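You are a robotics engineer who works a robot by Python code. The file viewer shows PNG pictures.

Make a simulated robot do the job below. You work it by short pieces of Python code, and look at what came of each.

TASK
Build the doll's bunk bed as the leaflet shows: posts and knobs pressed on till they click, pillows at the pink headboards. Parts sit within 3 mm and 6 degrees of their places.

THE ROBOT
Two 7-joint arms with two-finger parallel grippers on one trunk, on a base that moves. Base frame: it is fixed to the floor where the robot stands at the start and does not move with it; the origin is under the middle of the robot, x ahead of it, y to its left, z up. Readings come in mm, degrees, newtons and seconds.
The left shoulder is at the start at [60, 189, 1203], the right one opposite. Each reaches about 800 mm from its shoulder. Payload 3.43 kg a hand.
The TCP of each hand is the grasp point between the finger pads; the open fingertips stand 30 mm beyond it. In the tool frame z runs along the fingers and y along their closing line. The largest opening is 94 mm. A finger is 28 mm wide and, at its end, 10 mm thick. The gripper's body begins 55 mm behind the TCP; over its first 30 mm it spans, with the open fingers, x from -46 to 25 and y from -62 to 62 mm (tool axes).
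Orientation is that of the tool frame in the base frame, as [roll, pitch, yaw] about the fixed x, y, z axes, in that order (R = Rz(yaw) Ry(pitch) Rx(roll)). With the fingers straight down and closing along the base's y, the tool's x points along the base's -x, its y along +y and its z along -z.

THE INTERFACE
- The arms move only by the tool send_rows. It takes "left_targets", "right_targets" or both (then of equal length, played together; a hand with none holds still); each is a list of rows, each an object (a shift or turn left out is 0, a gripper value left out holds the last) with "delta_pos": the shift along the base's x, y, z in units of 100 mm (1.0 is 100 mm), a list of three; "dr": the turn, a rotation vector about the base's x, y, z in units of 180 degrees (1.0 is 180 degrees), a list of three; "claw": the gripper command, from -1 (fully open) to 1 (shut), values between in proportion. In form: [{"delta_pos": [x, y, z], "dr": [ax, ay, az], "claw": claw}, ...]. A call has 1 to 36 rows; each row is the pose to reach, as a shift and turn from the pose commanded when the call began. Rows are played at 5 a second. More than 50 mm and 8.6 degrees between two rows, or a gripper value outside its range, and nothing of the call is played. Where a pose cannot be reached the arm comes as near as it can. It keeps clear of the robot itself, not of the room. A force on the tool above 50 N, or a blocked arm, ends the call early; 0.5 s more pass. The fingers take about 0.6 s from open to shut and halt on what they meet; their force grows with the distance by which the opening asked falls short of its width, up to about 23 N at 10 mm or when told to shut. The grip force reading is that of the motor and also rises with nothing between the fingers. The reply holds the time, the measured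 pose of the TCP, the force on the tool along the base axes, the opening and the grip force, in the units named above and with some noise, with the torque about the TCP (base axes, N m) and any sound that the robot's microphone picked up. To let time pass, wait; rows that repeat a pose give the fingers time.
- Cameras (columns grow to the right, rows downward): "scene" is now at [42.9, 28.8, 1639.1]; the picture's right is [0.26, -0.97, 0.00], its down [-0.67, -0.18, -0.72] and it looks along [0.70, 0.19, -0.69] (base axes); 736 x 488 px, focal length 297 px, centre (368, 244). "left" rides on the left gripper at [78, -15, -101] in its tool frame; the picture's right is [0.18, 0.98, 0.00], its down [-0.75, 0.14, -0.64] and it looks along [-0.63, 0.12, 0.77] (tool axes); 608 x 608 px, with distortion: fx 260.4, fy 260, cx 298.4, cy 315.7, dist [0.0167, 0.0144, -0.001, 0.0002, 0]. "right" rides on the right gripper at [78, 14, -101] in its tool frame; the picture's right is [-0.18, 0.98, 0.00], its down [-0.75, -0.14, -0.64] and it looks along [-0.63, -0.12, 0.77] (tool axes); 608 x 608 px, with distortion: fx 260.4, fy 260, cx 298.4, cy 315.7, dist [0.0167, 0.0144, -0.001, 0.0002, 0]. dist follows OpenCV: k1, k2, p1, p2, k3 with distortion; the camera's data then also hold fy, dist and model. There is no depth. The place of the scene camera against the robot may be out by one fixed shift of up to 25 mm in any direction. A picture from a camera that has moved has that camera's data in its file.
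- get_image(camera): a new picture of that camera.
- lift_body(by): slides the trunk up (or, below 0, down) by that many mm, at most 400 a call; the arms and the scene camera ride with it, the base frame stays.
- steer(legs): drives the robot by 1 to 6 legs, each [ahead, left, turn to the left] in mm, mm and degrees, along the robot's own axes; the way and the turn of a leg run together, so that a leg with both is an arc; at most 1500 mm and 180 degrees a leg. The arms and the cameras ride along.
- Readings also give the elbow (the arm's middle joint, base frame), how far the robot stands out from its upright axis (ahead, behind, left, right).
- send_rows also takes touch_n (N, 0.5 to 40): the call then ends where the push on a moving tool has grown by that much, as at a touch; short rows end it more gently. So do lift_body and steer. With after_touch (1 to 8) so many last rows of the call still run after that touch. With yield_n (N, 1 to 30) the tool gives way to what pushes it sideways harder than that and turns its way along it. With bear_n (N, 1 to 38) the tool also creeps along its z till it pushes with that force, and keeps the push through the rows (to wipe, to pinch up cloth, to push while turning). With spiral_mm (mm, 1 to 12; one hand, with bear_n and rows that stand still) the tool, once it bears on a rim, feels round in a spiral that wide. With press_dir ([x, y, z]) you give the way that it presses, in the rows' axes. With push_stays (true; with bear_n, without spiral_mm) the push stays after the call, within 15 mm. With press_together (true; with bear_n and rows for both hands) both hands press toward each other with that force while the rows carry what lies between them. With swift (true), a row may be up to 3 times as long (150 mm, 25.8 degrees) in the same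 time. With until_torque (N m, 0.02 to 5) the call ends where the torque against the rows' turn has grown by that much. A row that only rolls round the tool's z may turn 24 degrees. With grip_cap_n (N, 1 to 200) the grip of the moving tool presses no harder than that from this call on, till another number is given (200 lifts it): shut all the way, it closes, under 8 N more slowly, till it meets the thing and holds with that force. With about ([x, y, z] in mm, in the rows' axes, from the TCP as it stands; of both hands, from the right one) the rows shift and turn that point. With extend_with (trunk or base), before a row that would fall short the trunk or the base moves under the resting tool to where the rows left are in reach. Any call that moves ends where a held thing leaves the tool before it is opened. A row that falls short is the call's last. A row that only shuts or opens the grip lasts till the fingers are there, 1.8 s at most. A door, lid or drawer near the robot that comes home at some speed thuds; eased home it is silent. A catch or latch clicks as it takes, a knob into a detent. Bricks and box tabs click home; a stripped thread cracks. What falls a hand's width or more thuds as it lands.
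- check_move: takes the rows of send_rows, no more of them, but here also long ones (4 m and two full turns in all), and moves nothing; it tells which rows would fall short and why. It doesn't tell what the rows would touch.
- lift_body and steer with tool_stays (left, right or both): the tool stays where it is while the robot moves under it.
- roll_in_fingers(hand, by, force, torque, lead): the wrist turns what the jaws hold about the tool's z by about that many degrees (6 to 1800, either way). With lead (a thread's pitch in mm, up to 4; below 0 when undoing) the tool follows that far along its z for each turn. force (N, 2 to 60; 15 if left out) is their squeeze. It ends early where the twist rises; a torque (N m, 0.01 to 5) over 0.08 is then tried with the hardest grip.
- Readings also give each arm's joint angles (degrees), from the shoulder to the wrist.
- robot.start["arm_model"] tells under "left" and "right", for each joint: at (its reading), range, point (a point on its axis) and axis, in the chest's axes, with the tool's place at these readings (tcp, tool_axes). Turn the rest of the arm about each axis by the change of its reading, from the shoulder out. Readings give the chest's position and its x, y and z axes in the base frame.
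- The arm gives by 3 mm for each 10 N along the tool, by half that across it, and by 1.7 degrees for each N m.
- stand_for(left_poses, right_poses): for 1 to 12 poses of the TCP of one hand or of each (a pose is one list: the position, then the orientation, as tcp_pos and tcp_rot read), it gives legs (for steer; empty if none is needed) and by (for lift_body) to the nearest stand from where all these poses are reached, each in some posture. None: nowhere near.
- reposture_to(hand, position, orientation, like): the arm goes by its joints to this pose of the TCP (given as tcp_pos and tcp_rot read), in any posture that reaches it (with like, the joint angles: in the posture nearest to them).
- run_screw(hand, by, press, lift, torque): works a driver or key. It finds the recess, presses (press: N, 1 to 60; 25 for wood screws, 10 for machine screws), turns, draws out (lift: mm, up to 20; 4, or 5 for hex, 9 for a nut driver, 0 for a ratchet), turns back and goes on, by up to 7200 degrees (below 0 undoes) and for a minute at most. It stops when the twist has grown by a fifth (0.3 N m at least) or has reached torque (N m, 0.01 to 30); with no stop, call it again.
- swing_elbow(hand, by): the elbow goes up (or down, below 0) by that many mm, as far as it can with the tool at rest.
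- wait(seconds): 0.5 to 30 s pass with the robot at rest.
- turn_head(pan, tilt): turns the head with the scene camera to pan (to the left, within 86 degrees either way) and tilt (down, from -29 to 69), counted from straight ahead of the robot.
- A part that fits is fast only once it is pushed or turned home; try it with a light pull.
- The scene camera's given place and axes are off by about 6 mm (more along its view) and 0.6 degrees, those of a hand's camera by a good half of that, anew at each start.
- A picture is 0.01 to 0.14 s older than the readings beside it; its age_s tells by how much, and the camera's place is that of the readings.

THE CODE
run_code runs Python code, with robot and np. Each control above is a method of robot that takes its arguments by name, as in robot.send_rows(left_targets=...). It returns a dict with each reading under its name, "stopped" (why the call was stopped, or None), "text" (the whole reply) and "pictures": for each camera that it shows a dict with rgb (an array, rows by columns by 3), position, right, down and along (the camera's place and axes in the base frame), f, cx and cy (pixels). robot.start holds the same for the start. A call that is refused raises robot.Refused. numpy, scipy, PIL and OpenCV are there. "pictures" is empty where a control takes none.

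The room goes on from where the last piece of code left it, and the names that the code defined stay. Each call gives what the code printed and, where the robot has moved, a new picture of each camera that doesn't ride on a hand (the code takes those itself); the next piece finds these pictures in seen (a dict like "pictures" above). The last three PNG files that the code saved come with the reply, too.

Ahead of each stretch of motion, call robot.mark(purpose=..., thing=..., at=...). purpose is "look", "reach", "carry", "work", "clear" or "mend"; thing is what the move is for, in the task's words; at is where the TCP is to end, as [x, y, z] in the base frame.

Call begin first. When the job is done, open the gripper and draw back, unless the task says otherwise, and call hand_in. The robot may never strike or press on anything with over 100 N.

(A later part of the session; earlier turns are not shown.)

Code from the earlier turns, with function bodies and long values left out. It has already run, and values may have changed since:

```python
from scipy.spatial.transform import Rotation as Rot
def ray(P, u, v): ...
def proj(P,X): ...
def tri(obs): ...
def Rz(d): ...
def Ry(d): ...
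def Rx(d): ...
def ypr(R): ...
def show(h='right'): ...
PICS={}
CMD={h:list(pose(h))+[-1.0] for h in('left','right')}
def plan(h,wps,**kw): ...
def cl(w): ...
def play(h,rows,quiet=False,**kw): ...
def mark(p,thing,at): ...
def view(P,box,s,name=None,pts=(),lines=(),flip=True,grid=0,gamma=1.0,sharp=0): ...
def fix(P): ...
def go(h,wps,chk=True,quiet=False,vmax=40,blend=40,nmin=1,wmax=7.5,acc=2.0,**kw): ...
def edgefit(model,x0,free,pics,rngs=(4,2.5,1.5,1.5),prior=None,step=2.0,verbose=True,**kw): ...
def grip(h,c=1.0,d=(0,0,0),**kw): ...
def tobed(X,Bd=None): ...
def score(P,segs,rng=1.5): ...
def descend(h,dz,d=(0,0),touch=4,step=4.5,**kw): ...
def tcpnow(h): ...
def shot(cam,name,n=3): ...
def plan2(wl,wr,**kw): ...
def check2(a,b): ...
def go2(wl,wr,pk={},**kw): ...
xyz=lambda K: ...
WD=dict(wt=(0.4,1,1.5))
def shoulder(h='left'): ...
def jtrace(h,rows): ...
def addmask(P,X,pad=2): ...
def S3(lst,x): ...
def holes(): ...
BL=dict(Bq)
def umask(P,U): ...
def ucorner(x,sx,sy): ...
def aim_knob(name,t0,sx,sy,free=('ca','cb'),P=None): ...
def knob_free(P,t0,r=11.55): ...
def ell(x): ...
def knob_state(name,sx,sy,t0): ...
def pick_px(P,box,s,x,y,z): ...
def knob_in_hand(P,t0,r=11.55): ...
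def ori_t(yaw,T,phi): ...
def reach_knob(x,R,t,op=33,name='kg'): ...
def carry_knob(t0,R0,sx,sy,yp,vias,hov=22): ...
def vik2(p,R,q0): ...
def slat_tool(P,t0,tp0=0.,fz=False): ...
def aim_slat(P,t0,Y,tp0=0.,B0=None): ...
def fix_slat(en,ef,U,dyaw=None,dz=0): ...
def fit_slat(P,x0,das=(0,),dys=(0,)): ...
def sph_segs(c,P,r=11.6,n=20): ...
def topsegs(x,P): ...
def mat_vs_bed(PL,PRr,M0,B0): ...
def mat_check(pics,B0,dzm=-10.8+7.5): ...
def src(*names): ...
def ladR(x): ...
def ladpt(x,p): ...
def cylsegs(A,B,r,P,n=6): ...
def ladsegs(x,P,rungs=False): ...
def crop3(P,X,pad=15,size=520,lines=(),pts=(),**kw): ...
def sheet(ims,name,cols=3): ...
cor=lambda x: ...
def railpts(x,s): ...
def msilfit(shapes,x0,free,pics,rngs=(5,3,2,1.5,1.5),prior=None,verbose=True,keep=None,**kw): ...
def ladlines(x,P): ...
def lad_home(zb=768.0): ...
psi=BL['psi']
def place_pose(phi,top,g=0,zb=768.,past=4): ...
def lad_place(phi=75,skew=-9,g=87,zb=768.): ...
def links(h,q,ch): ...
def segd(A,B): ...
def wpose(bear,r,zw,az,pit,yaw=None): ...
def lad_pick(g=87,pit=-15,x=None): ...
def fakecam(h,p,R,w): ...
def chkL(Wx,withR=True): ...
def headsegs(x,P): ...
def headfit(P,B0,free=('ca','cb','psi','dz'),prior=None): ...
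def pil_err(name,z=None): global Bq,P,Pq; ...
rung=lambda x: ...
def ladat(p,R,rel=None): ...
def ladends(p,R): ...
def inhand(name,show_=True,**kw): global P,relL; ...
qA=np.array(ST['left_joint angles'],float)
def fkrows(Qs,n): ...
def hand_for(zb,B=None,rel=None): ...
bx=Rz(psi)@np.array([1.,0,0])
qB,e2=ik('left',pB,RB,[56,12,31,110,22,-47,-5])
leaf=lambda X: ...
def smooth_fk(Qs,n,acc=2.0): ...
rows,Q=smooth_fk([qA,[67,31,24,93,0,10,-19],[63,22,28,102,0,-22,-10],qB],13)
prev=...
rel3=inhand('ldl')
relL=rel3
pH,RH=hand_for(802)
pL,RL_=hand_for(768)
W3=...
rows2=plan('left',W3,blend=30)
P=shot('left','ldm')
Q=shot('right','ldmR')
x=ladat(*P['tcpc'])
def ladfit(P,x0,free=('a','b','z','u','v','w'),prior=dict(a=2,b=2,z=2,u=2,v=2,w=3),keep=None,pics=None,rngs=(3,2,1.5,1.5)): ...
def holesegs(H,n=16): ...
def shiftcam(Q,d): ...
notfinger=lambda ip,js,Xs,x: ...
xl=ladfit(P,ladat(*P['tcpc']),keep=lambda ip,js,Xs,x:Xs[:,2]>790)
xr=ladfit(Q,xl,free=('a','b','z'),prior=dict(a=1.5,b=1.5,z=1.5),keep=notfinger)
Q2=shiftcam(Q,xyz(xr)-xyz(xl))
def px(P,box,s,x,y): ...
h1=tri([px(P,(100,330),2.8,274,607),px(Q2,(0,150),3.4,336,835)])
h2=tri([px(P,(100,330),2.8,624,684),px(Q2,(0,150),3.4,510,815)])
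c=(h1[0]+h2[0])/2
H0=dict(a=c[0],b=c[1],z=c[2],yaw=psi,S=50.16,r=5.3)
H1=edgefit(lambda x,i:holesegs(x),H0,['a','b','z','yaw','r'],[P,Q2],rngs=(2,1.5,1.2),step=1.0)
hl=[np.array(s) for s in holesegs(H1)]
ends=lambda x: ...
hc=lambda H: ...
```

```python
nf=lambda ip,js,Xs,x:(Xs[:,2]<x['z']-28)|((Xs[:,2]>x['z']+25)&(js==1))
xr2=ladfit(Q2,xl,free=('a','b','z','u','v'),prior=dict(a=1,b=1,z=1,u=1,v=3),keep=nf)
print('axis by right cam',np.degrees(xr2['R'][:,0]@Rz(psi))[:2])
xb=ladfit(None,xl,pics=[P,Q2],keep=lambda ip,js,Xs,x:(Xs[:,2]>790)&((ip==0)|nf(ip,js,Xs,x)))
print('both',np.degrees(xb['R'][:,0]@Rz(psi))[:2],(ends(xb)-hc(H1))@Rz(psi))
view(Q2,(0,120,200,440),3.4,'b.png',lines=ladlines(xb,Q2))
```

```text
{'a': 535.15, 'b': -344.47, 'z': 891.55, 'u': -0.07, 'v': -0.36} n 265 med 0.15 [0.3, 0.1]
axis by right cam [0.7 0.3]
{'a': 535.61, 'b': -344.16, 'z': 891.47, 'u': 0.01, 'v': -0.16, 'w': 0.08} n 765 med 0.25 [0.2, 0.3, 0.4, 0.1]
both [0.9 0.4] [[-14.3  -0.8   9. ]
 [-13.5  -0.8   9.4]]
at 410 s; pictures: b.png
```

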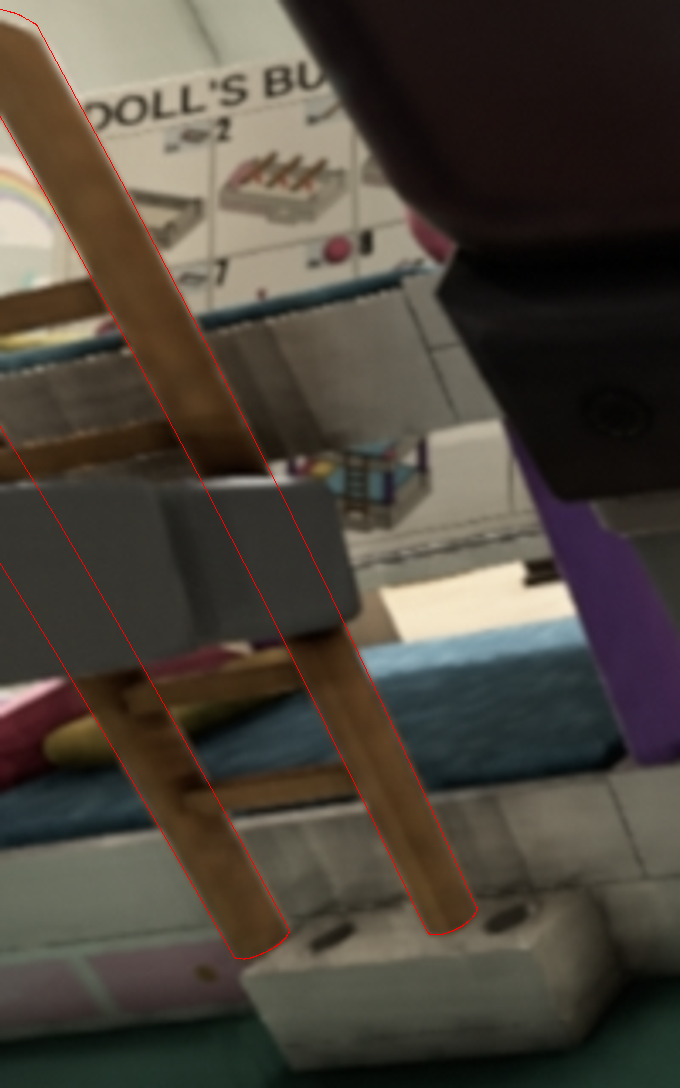

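```python
def lad_corr(x,H,h,rot=1.0):
    Rl=Rz(H['yaw'])@np.array([[0,0,-1.],[0,1,0],[1,0,0]])
    dR=Rot.from_rotvec(Rot.from_matrix(Rl@x['R'].T).as_rotvec()*rot).as_matrix()
    m=ends(x).mean(0); t=xyz(H)+[0,0,h]
    p0,R0,_=CMD['left']; return t+dR@(p0-m),dR@R0
def lad_meas(name,draw=True):
    global P,Q,Q2,xb,H1,relL
    P=shot('left',name); Q=shot('right',name+'R')
    zmin=H1['z']+1.5
    xl=ladfit(P,ladat(*P['tcpc']),keep=lambda ip,js,Xs,x:Xs[:,2]>zmin,prior=dict(a=1,b=1,z=1,u=1,v=1,w=1.5))
    xr=ladfit(Q,dict(xl,a=xl['a']-1.5,b=xl['b']-1),free=('a','b','z'),prior=dict(a=1.5,b=1.5,z=1.5),keep=lambda ip,js,Xs,x:(Xs[:,2]<x['z']-28)&(Xs[:,2]>zmin))
    Q2=shiftcam(Q,xyz(xr)-xyz(xl))
    xb=ladfit(None,xl,pics=[P,Q2],keep=lambda ip,js,Xs,x:(Xs[:,2]>zmin)&((ip==0)|nf(ip,js,Xs,x)))
    Pm=addmask(addmask(P,railpts(xb,1),1),railpts(xb,-1),1); Qm=addmask(addmask(Q2,railpts(xb,1),1),railpts(xb,-1),1)
    res=[]
    for d in([0,0,0],[0,0,1],[0,0,-1],[0,1,0],[0,-1,0]):
        H=edgefit(lambda x,i:holesegs(x),dict(H1,a=H1['a']+d[0],b=H1['b']+d[1],z=H1['z']+d[2]),['a','b','z','yaw'],[Pm,Qm],rngs=(2,1.5,1.2),step=1.0,prior=dict(a=2,b=2,z=2,yaw=1),verbose=False)
        res.append((score(Pm,holesegs(H))+score(Qm,holesegs(H)),H))
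    res.sort(key=lambda t:-t[0]); H1=res[0][1]; print([round(r[0]) for r in res],{k:round(v,2) for k,v in H1.items()})
    print('ends-holes (bed axes)',((ends(xb)-hc(H1))@Rz(psi)).round(2).tolist(),'lean',np.degrees(xb['R'][:,0]@Rz(psi))[:2].round(2).tolist())
    p,R=P['tcpc']; relL=(R.T@(xyz(xb)-p),R.T@xb['R'])
    if draw:
        hl=[np.array(s) for s in holesegs(H1)]
        box=lambda P_,w,h:(lambda c:(int(c[0]-w/2),int(min(c[1]-h/2,608-h)),int(c[0]+w/2),int(min(c[1]+h/2,608))))(607-proj(P_,xyz(H1)+[0,0,4]))
        sheet([view(P,box(P,220,100),5.5,lines=ladlines(xb,P)+hl,gamma=.75),view(P,box(P,220,100),5.5,gamma=.75)],'a.png',1)
        sheet([view(Q2,box(Q2,130,56),9,lines=ladlines(xb,Q2)+hl,gamma=.75),view(Q2,box(Q2,130,56),9,gamma=.75)],'b.png',1)
p,R=P['tcpc']; relL=(R.T@(xyz(xb)-p),R.T@xb['R'])
pc,Rc=lad_corr(xb,H1,4.0); print(pc-CMD['left'][0],np.degrees(Rot.from_matrix(Rc@CMD['left'][1].T).as_rotvec()))
mark('carry','ladder',pc)
p0=CMD['left'][0]
r=go('left',[(p0+(pc-p0)*[.45,.45,.85],Rc),(pc,Rc)],vmax=5,blend=3,acc=1.5,touch_n=4)
lad_meas('ldn')
```

```text
[12.4 -0.9 -5.6] [ 0.3 -1.  -0.9]
left t 410.9 pos [ 524.2 -339.3  889.4] ypr [-15.3  80.2   0.2] w 58.2 gf 22.5 F [-0.1  0.3 -1. ] T [ -9. -18. -30.] J [-45.1, 46.6, 43.2, 86.9, 78.8, -79.6, -3.3] stop None
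ldn tcp [ 524.7 -339.7  889.4] [-15.2  80.2   0.2] cmd diff [ 0.8  0.2 -0.4]
ldnR tcp [ 487.9 -523.2  862.4] [ 5.9 33.2  7.3] cmd diff [-1.4 -1.6  1.6]
{'a': 547.73, 'b': -345.75, 'z': 886.46, 'u': -0.05, 'v': 0.07, 'w': 0.01} n 507 med 0.25 [0.2, 0.3]
{'a': 545.88, 'b': -346.31, 'z': 887.48} n 248 med 0.24 [0.3, 0.1]
{'a': 547.65, 'b': -345.74, 'z': 886.46, 'u': 0.0, 'v': -0.07, 'w': 0.04} n 751 med 0.25 [0.3, 0.2, 0.3, 0.1]
[38, 37, 30, 17, 15] {'a': 548.04, 'b': -345.84, 'z': 791.51, 'yaw': -6.88, 'S': 50.16, 'r': 5.67}
ends-holes (bed axes) [[-0.03, -0.22, 4.87], [-0.15, -0.22, 5.03]] lean [-0.19, 0.18]
at 411 s; pictures: scene, a.png, b.png
```

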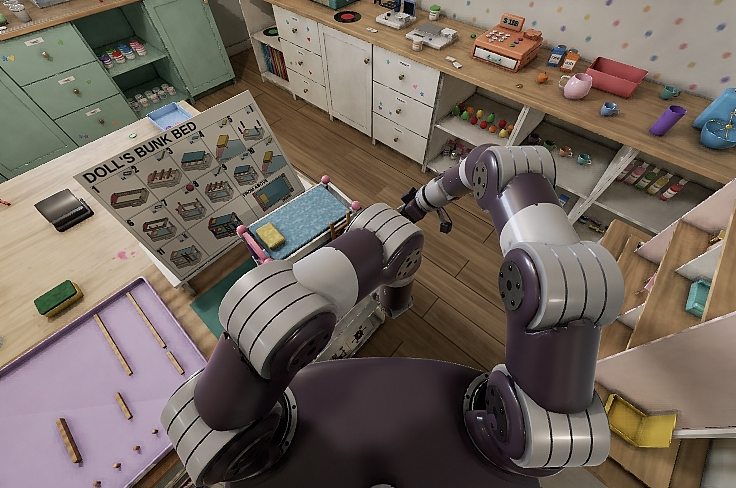

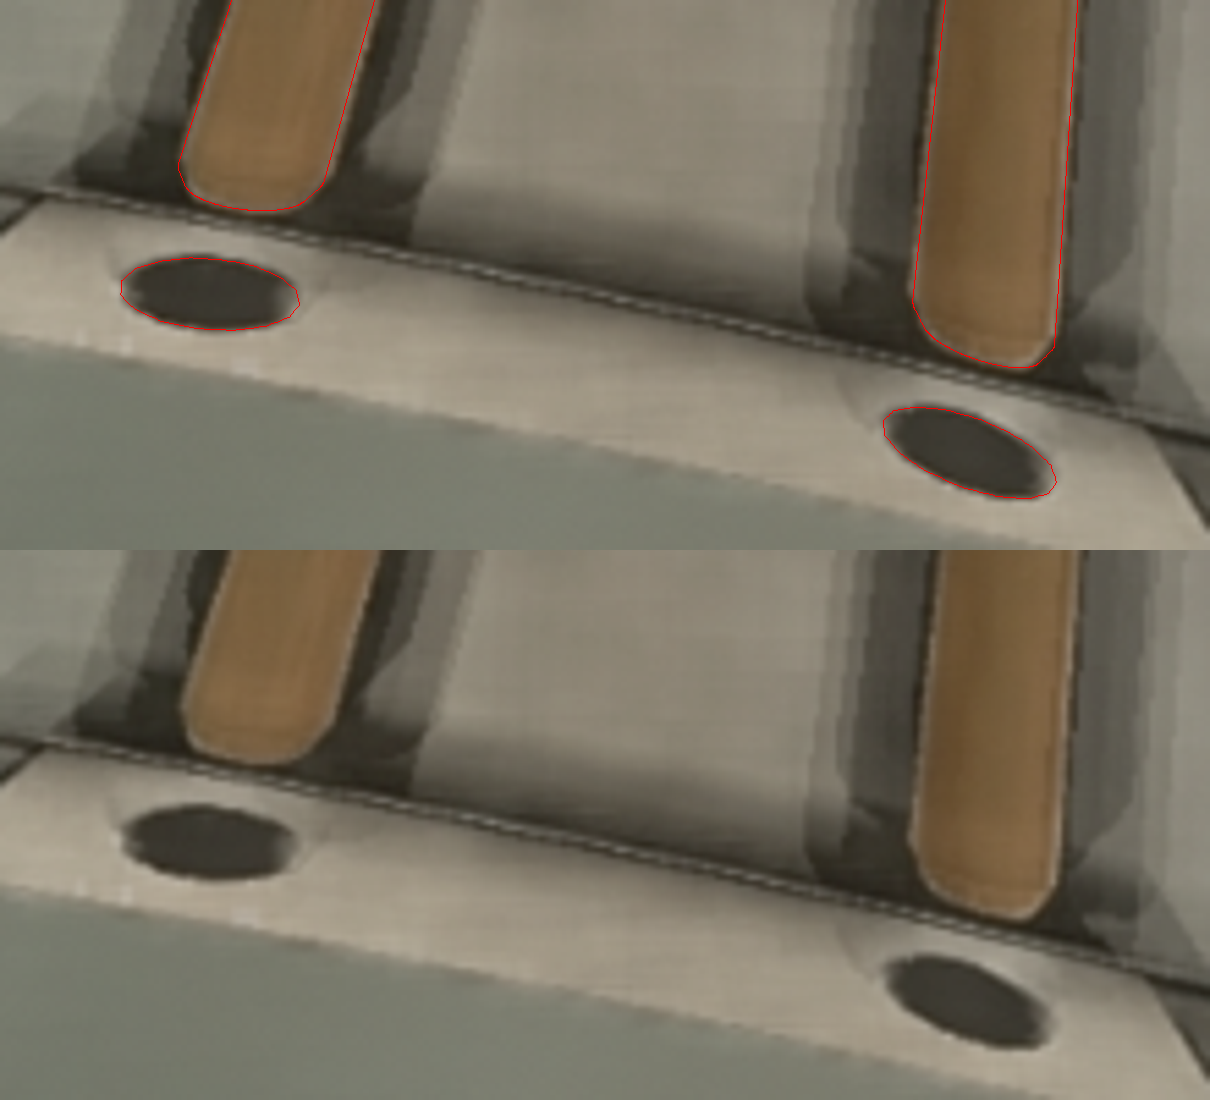

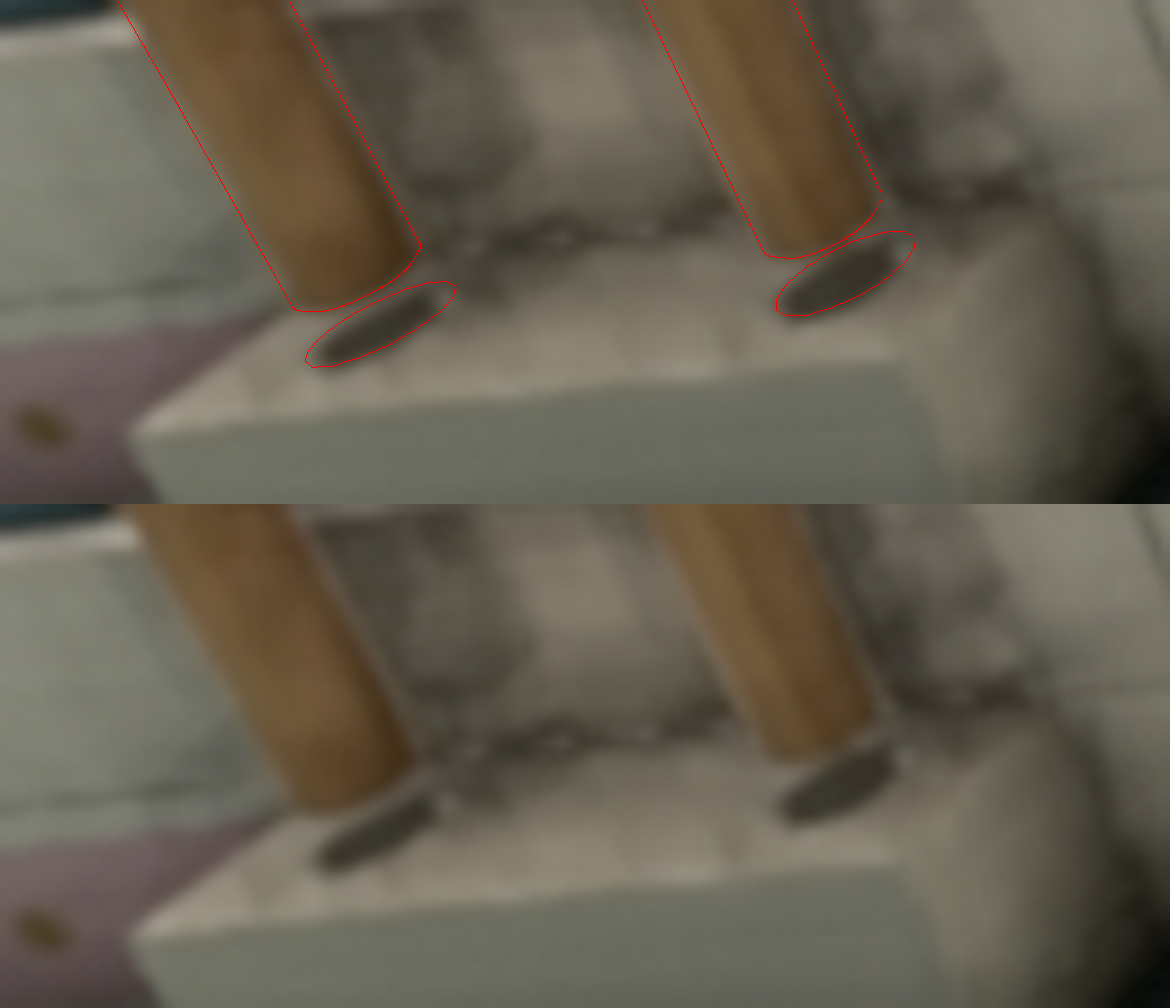

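```python
mark('work','ladder',CMD['left'][0]-[0,0,28])
z0=tcpnow('left')[0][2]
r=descend('left',36,d=(0.05,0.2),touch=4,step=2.5)
P=shot('left','ldo'); Q=shot('right','ldoR'); print('went down',z0-P['tcpc'][0][2])
x=ladat(*P['tcpc']); print((ends(x)-hc(H1))@Rz(psi))
view(P,(100,330,520,608),2.8,'a.png',gamma=.75,lines=ladlines(x,P))
view(Q,(0,150,260,460),3.4,'b.png',gamma=.75)
```

```text
left t 414.1 pos [ 523.5 -338.4  861.9] ypr [-15.3  80.2   0.2] w 57.9 gf 23.4 F [ 1.2  0.2 -0.9] T [22.  0. 10.] J [-45.3, 51.8, 43.2, 82.8, 78.7, -79.8, -2.1] stop stopped in row 14 (left hand): the force on the tool changed by as much as was asked; the commanded pose now lies on the row's line, as far along as the tool got
  >> stopped in row 14 (left hand): the force on the tool changed by as much as was asked; the commanded pose now lies on the row's line, as far along as the tool got
ldo tcp [ 523.5 -338.9  861.9] [-15.3  80.2   0.3] cmd diff [-0.  -0.5  0. ]
ldoR tcp [ 488.  -523.2  862.3] [ 5.9 33.2  7.3] cmd diff [-1.3 -1.7  1.5]
went down 27.44377121473258
[[ -1.3   0.5 -22.6]
 [ -1.4   0.5 -22.4]]
at 414 s; pictures: scene, a.png, b.png
```

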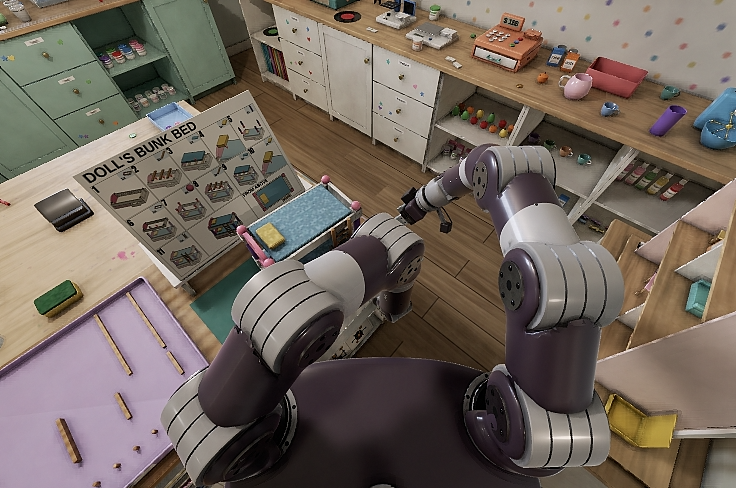

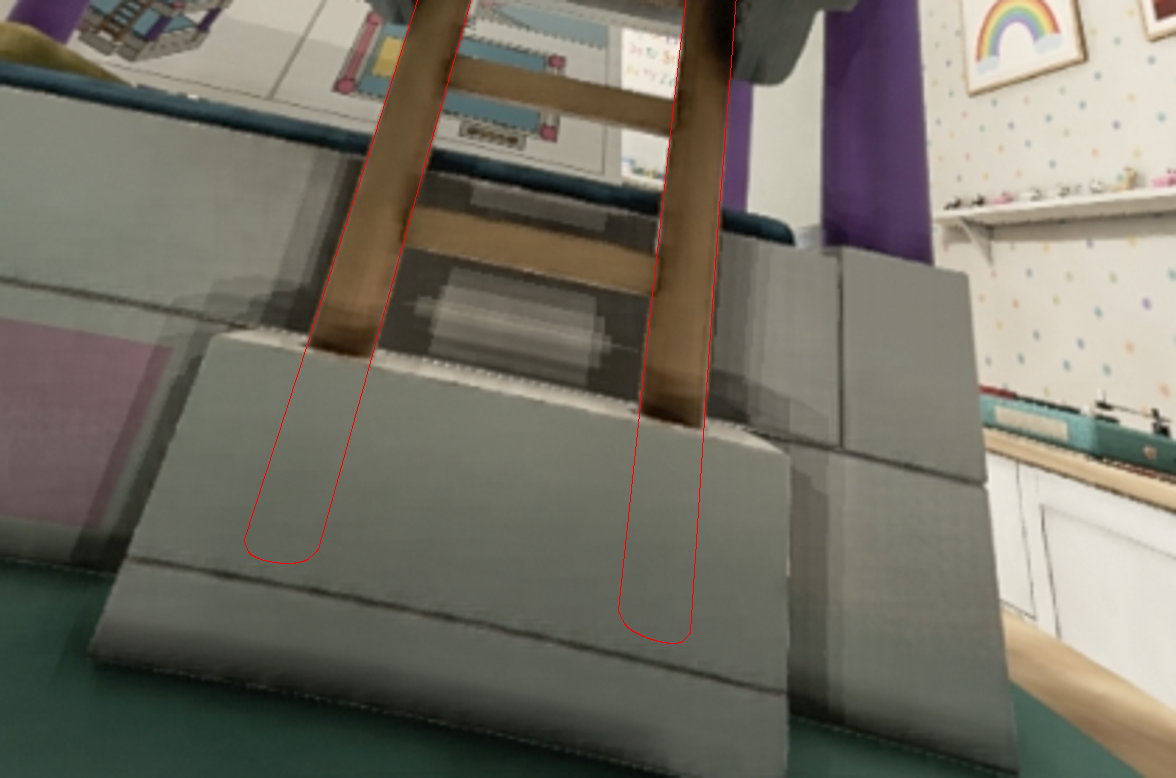

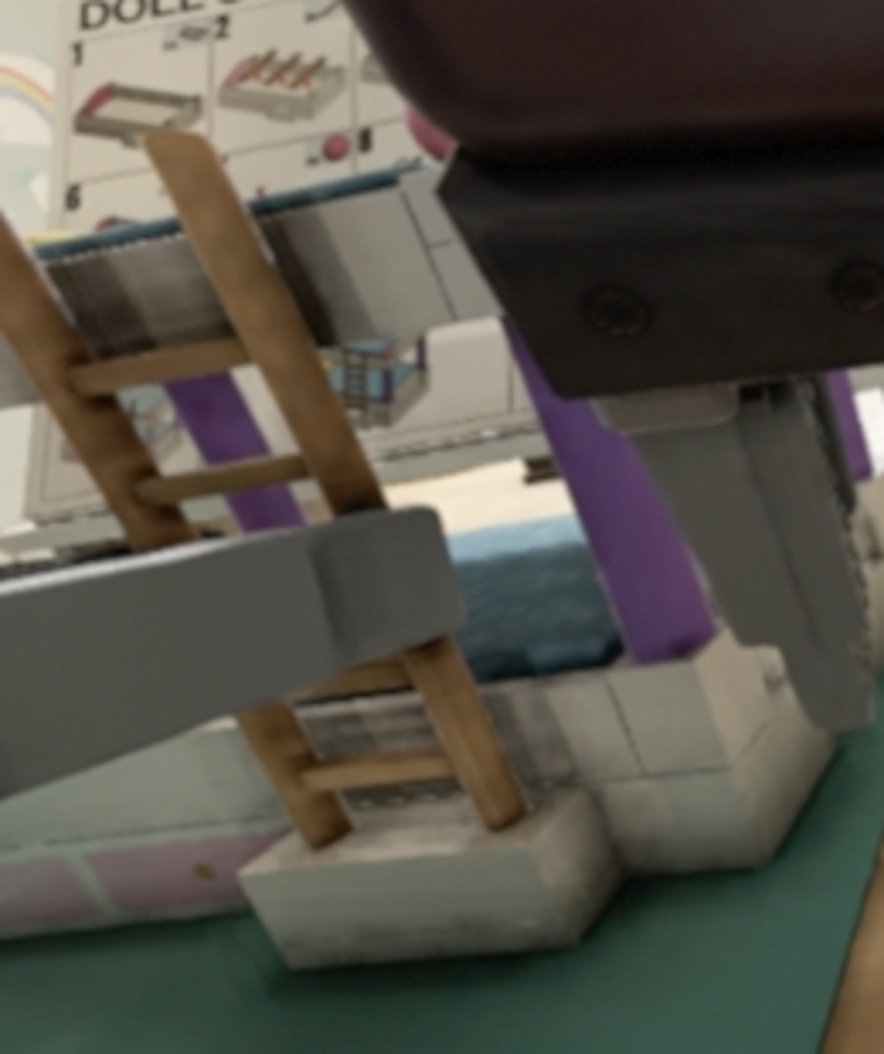

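```python
def onX(P,box,s,x,y,X):
    _,u,v=px(P,box,s,x,y); o,d=ray(P,u,v); n=Rz(psi)@[1,0,0.]; c=xyz(H1)+n*X
    W_=o+d*((c-o)@n)/(d@n); return (W_-xyz(H1))@Rz(psi)
for X in(-10,-11,-12):
    print(X,[onX(P,(100,330),2.8,*q,X).round(1).tolist() for q in[(214,336),(789,454),(127,559),(787,692),(90,657)]])
print([ (k,PICS[k]['position'].round().tolist(),PICS[k]['along'].round(2).tolist()) for k in('R0','R1','R2','R3','R4','R5','L0','L1')])
best=[]
tg=np.array([800,-60,880.])
for k,P_ in PICS.items():
    if P_.get('cam','scene')=='scene': continue
    d=tg-P_['position']; L=np.linalg.norm(d); c=d@P_['along']/L
    if c>0.72: best.append((round(L/max(abs(d@[.857,0,-.515])/L,.1)),k,(607-proj(P_,tg)).round().tolist()))
print(sorted(best)[:25])
```

```text
-10 [[-10.0, 41.4, -1.1], [-10.0, -39.2, -0.8], [-10.0, 41.4, -23.3], [-10.0, -39.3, -22.9], [-10.0, 41.1, -31.0]]
-11 [[-11.0, 41.1, -1.0], [-11.0, -38.9, -0.8], [-11.0, 41.1, -23.0], [-11.0, -39.0, -22.6], [-11.0, 40.8, -30.7]]
-12 [[-12.0, 40.8, -0.9], [-12.0, -38.5, -0.7], [-12.0, 40.8, -22.7], [-12.0, -38.6, -22.4], [-12.0, 40.5, -30.3]]
[('R0', [166.0, -219.0, 1049.0], [0.52, -0.38, -0.77]), ('R1', [466.0, -85.0, 1050.0], [0.63, -0.12, -0.77]), ('R2', [640.0, -225.0, 1106.0], [0.98, -0.11, -0.13]), ('R3', [581.0, -289.0, 1079.0], [0.77, -0.12, -0.63]), ('R4', [533.0, -250.0, 1050.0], [0.63, -0.12, -0.77]), ('R5', [537.0, 141.0, 986.0], [0.63, -0.14, -0.77]), ('L0', [357.0, 367.0, 1048.0], [0.62, -0.17, -0.77]), ('L1', [388.0, 526.0, 1048.0], [0.63, 0.11, -0.77])]
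[(259, 'post3a', [101.0, 286.0]), (315, 'k1b', [177.0, 298.0]), (322, 'post4a', [118.0, 205.0]), (322, 'post4b', [96.0, 181.0]), (339, 'k1a', [185.0, 317.0]), (345, 'ufL9', [221.0, 266.0]), (346, 'ufL8', [221.0, 267.0]), (353, 'post4c', [146.0, 237.0]), (353, 'ufL6', [226.0, 275.0]), (354, 'ufL7', [222.0, 276.0]), (368, 'k2d', [216.0, 218.0]), (368, 'k2e', [218.0, 217.0]), (369, 'k2f', [217.0, 217.0]), (370, 'k2b', [218.0, 216.0]), (377, 'R1', [241.0, 183.0]), (377, 'ufL5', [234.0, 280.0]), (381, 'ufL10', [228.0, 294.0]), (384, 'k2a', [222.0, 229.0]), (385, 'R25', [84.0, 220.0]), (388, 'sCi', [165.0, 199.0]), (390, 'k2i', [224.0, 238.0]), (396, 'sCb', [166.0, 205.0]), (402, 'sCa', [175.0, 215.0]), (432, 'R4', [80.0, 227.0]), (432, 'R5', [443.0, 135.0])]
at 414 s; pictures: none, as the robot has not moved
```

```python
view(fix(PICS['R2']),(0,0,608,608),2,'a.png')
view(fix(PICS['post3a']),(0,130,260,400),4.5,'b.png')
```

```text
at 414 s; pictures: a.png, b.png
```

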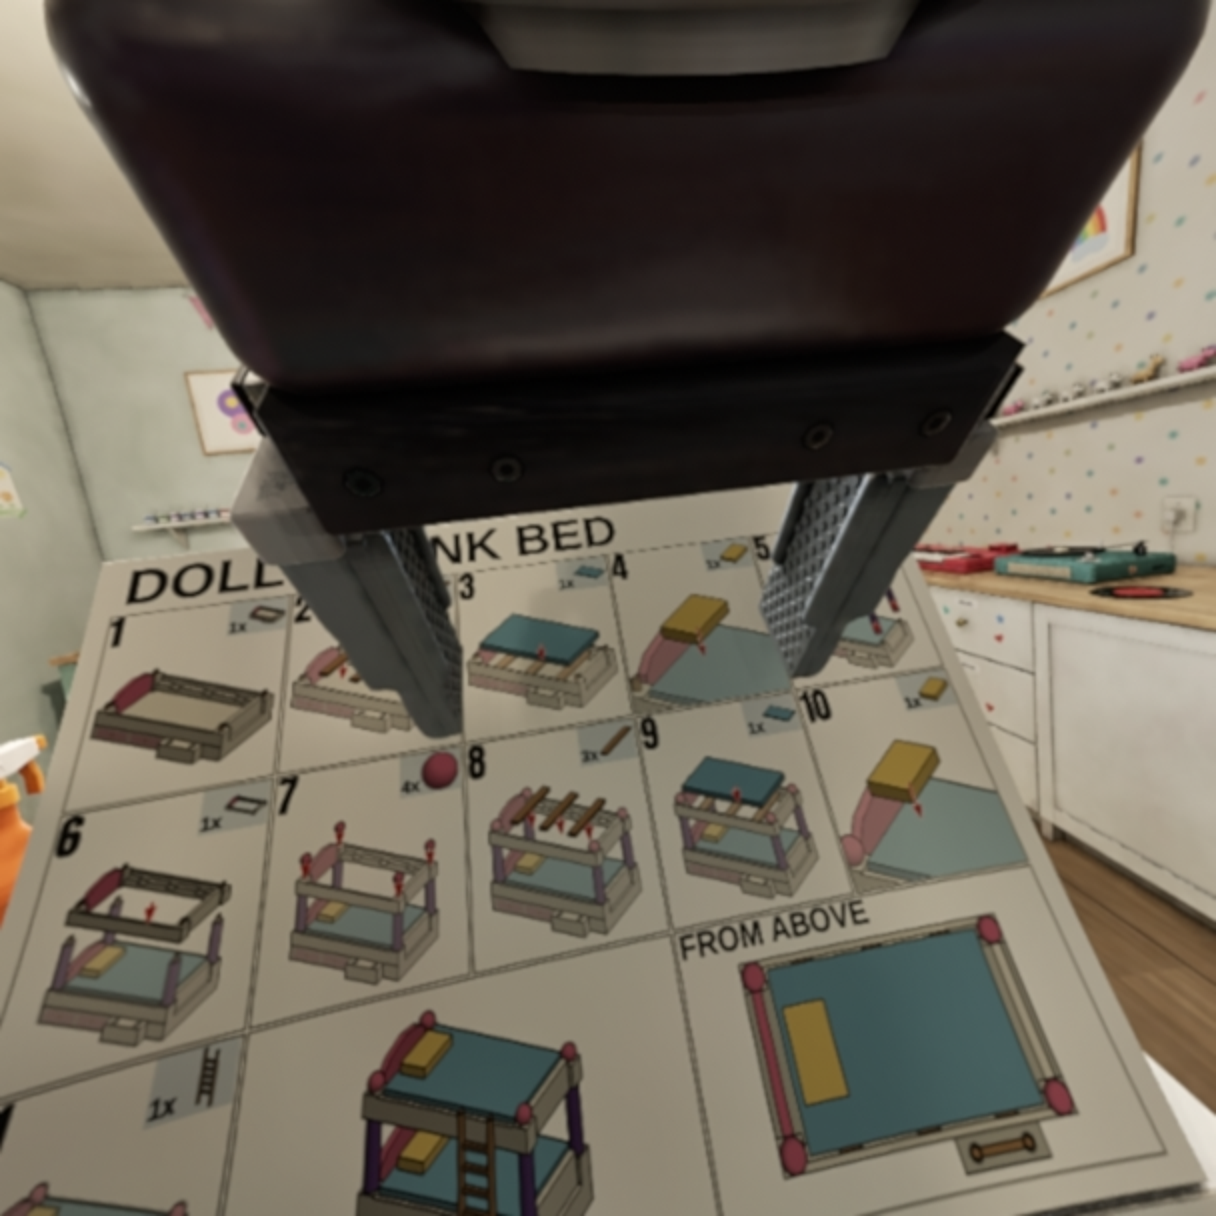

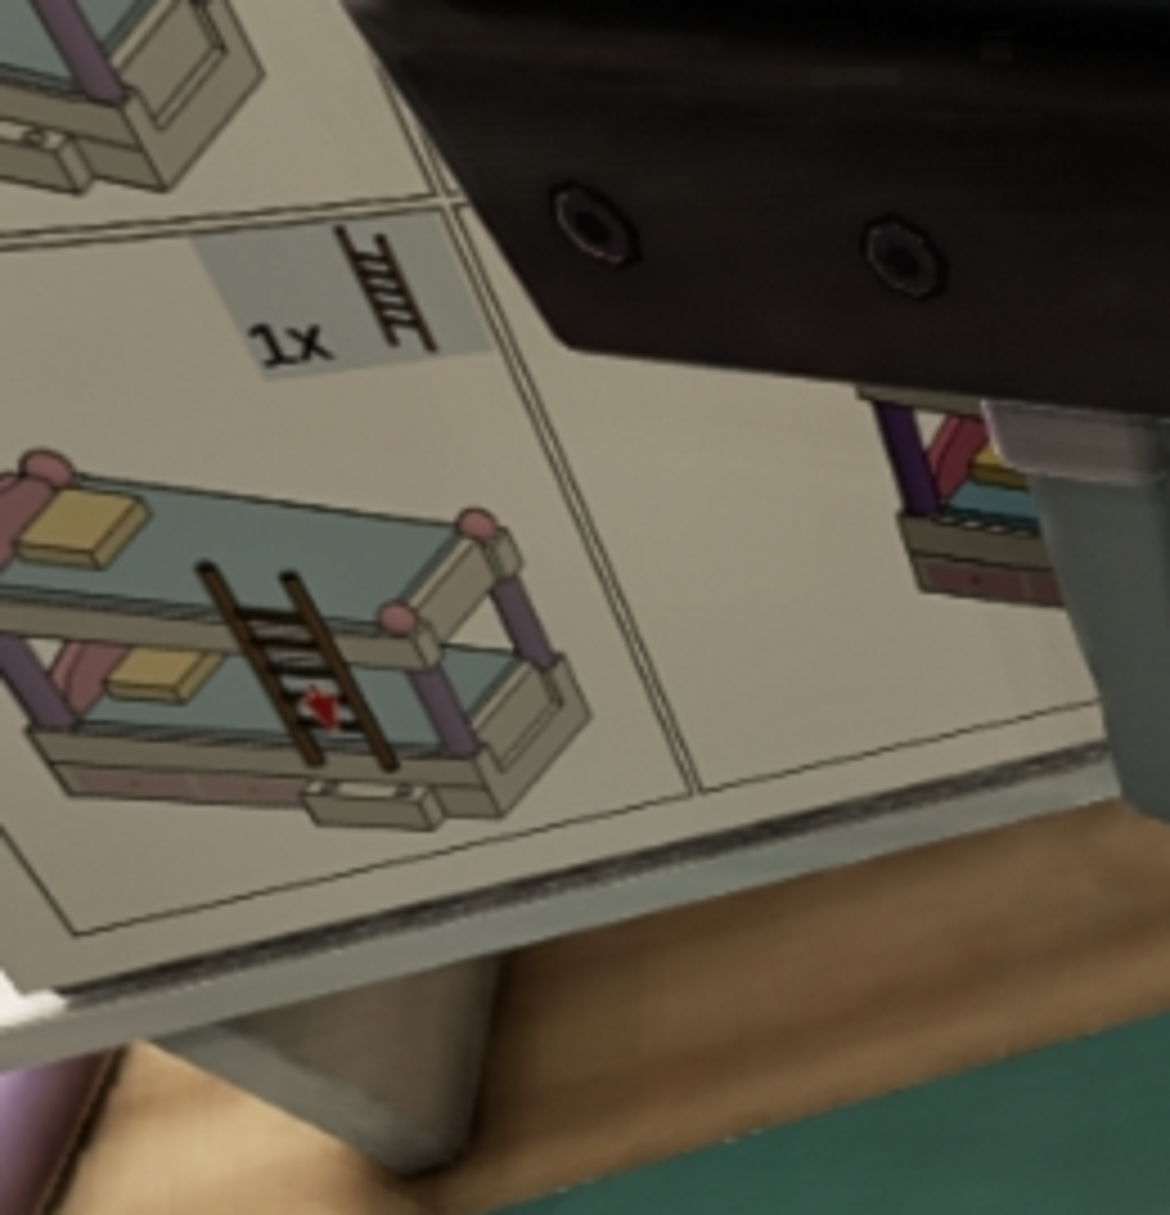

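```python
mark('clear','ladder',CMD['left'][0]-80*CMD['left'][1][:,2])
x_held=ladat(*P['tcpc'])
r=grip('left',cl(76),grip_cap_n=200)
P=shot('left','ldp'); Q=shot('right','ldpR')
zmin=H1['z']+2
xl=ladfit(P,x_held,keep=lambda ip,js,Xs,x:Xs[:,2]>zmin,prior=dict(a=2,b=2,z=.3,u=2,v=2,w=2))
nf2=lambda ip,js,Xs,x:((Xs[:,2]<x['z']-32)&(Xs[:,2]>zmin))|(Xs[:,2]>x['z']+22)
xr=ladfit(Q,dict(xl,a=xl['a']-1.5,b=xl['b']-1),free=('a','b','z','u','v'),prior=dict(a=2,b=2,z=2,u=1,v=3),keep=nf2)
for x in(xl,xr): print('lean',np.degrees(x['R'][:,0]@Rz(psi))[:2].round(2).tolist(),(ends(x)-hc(H1))@Rz(psi))
view(P,(100,200,520,608),2.6,'a.png',gamma=.75,lines=ladlines(xl,P))
view(Q,(0,150,260,460),3.4,'b.png',gamma=.75,lines=ladlines(xr,Q))
```

```text
left t 414.7 pos [ 523.6 -337.9  862.2] ypr [-15.8  80.1   0.5] w 75.8 gf 0.1 F [-0.7 -0.2 -0.3] T [  4.   9. -20.] J [-45.3, 51.7, 43.3, 82.9, 78.7, -79.8, -2.1] stop None
ldp tcp [ 523.6 -338.4  862.2] [-15.8  80.1   0.6] cmd diff [ 0.  -0.   0.3]
ldpR tcp [ 487.9 -523.2  862.4] [ 5.9 33.2  7.3] cmd diff [-1.4 -1.6  1.6]
{'a': 545.71, 'b': -344.86, 'z': 858.99, 'u': -0.13, 'v': 0.1, 'w': 2.41} n 467 med 0.24 [0.2, 0.2]
{'a': 550.87, 'b': -340.75, 'z': 859.05, 'u': -4.19, 'v': -3.09} n 162 med 0.13 [0.1, 0.2]
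lean [-0.04, 0.02] [[ -3.4   0.6 -22.5]
 [ -1.4   0.7 -22.5]]
lean [-2.96, -4.29] [[  5.8  12.  -20.3]
 [  7.8  12.2 -23.9]]
at 415 s; pictures: scene, a.png, b.png
```

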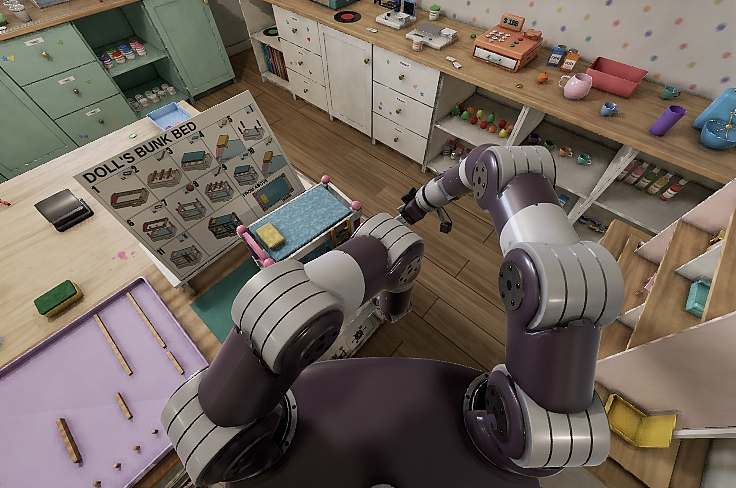

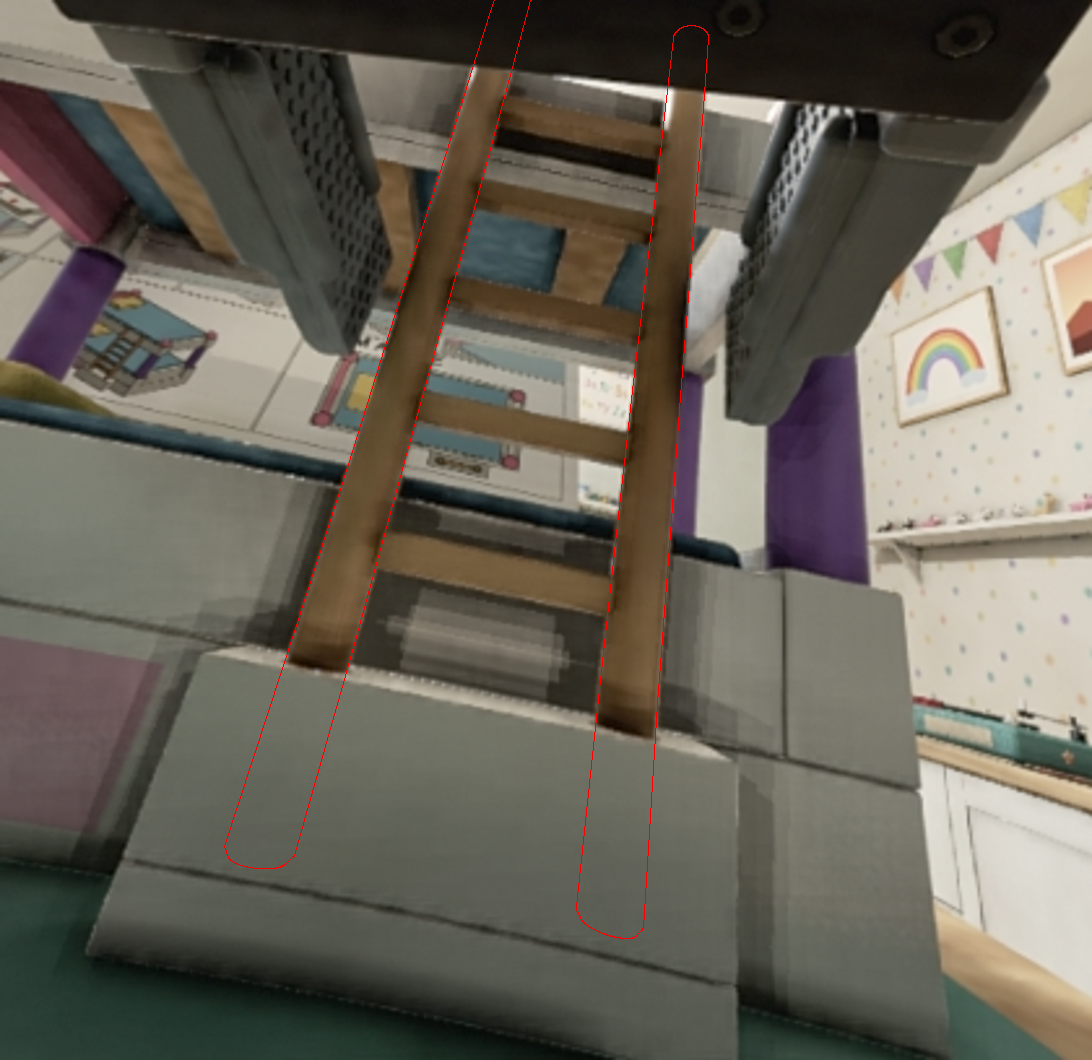

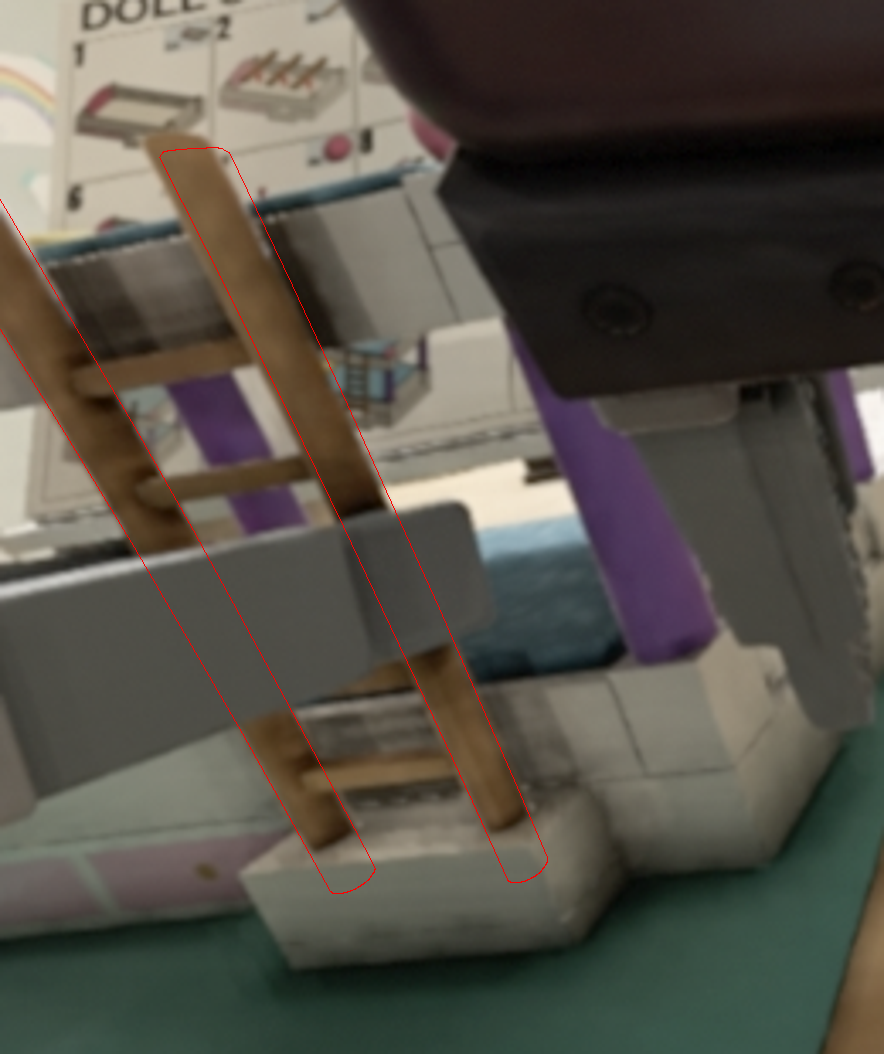

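```python
pl,Rl_,_=CMD['left']; pr,Rr_,_=CMD['right']
dl=Rl_[:,2]
wl=[(pl-35*dl,None,cl(78)),(pl-80*dl+[0,28,25],None,-1.0)]
wr=[(pr+[-20,-22,15],None,cl(78)),(pr+[-45,-45,40],None,-1.0)]
a,b=plan2(wl,wr,vmax=22,blend=10); print(check2(a,b)); jtrace('left',a); jtrace('right',b)
mark('clear','ladder',wl[-1][0])
r=go2(wl,wr,pk=dict(vmax=22,blend=10))
P=shot('left','finL'); Q=shot('right','finR'); S=shot('scene','finS')
view(P,(0,150,608,608),2,'a.png',gamma=.8)
view(Q,(0,120,320,480),3.2,'b.png',gamma=.8)
```

```text
every row is in reach
J6 -80.0 -80.0 J5 94.0 J7 -1.0 2.0 J1 -61.0 -46.0 err 0.0 n 7
J6 37.0 43.0 J5 57.0 J7 -103.0 -102.0 J1 -0.0 7.0 err 0.0 n 7
left t 417.3 pos [ 445.9 -291.   902.5] ypr [-16.8  79.9   1.8] w 91.8 gf 0.1 F [ 0.3 -0.8  0.1] T [ 9. -4. 20.] J [-61.0, 41.2, 46.3, 94.2, 93.9, -79.9, 1.4] stop None
right t 417.3 pos [ 444.8 -566.5  903. ] ypr [ 5.8 32.9  7.3] w 92.0 gf 0.1 F [-0.3 -0.4 -0.6] T [  4.   9. -10.] J [6.9, 41.8, 30.1, 66.3, 50.3, 43.8, -101.2] stop None
finL tcp [ 446.6 -291.1  902. ] [-16.7  79.9   1.8] cmd diff [-0.9 -1.2  1.5]
finR tcp [ 444.4 -566.7  902.8] [ 5.8 32.9  7.3] cmd diff [ 0.1 -0.1  2. ]
at 417 s; pictures: scene, a.png, b.png
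```

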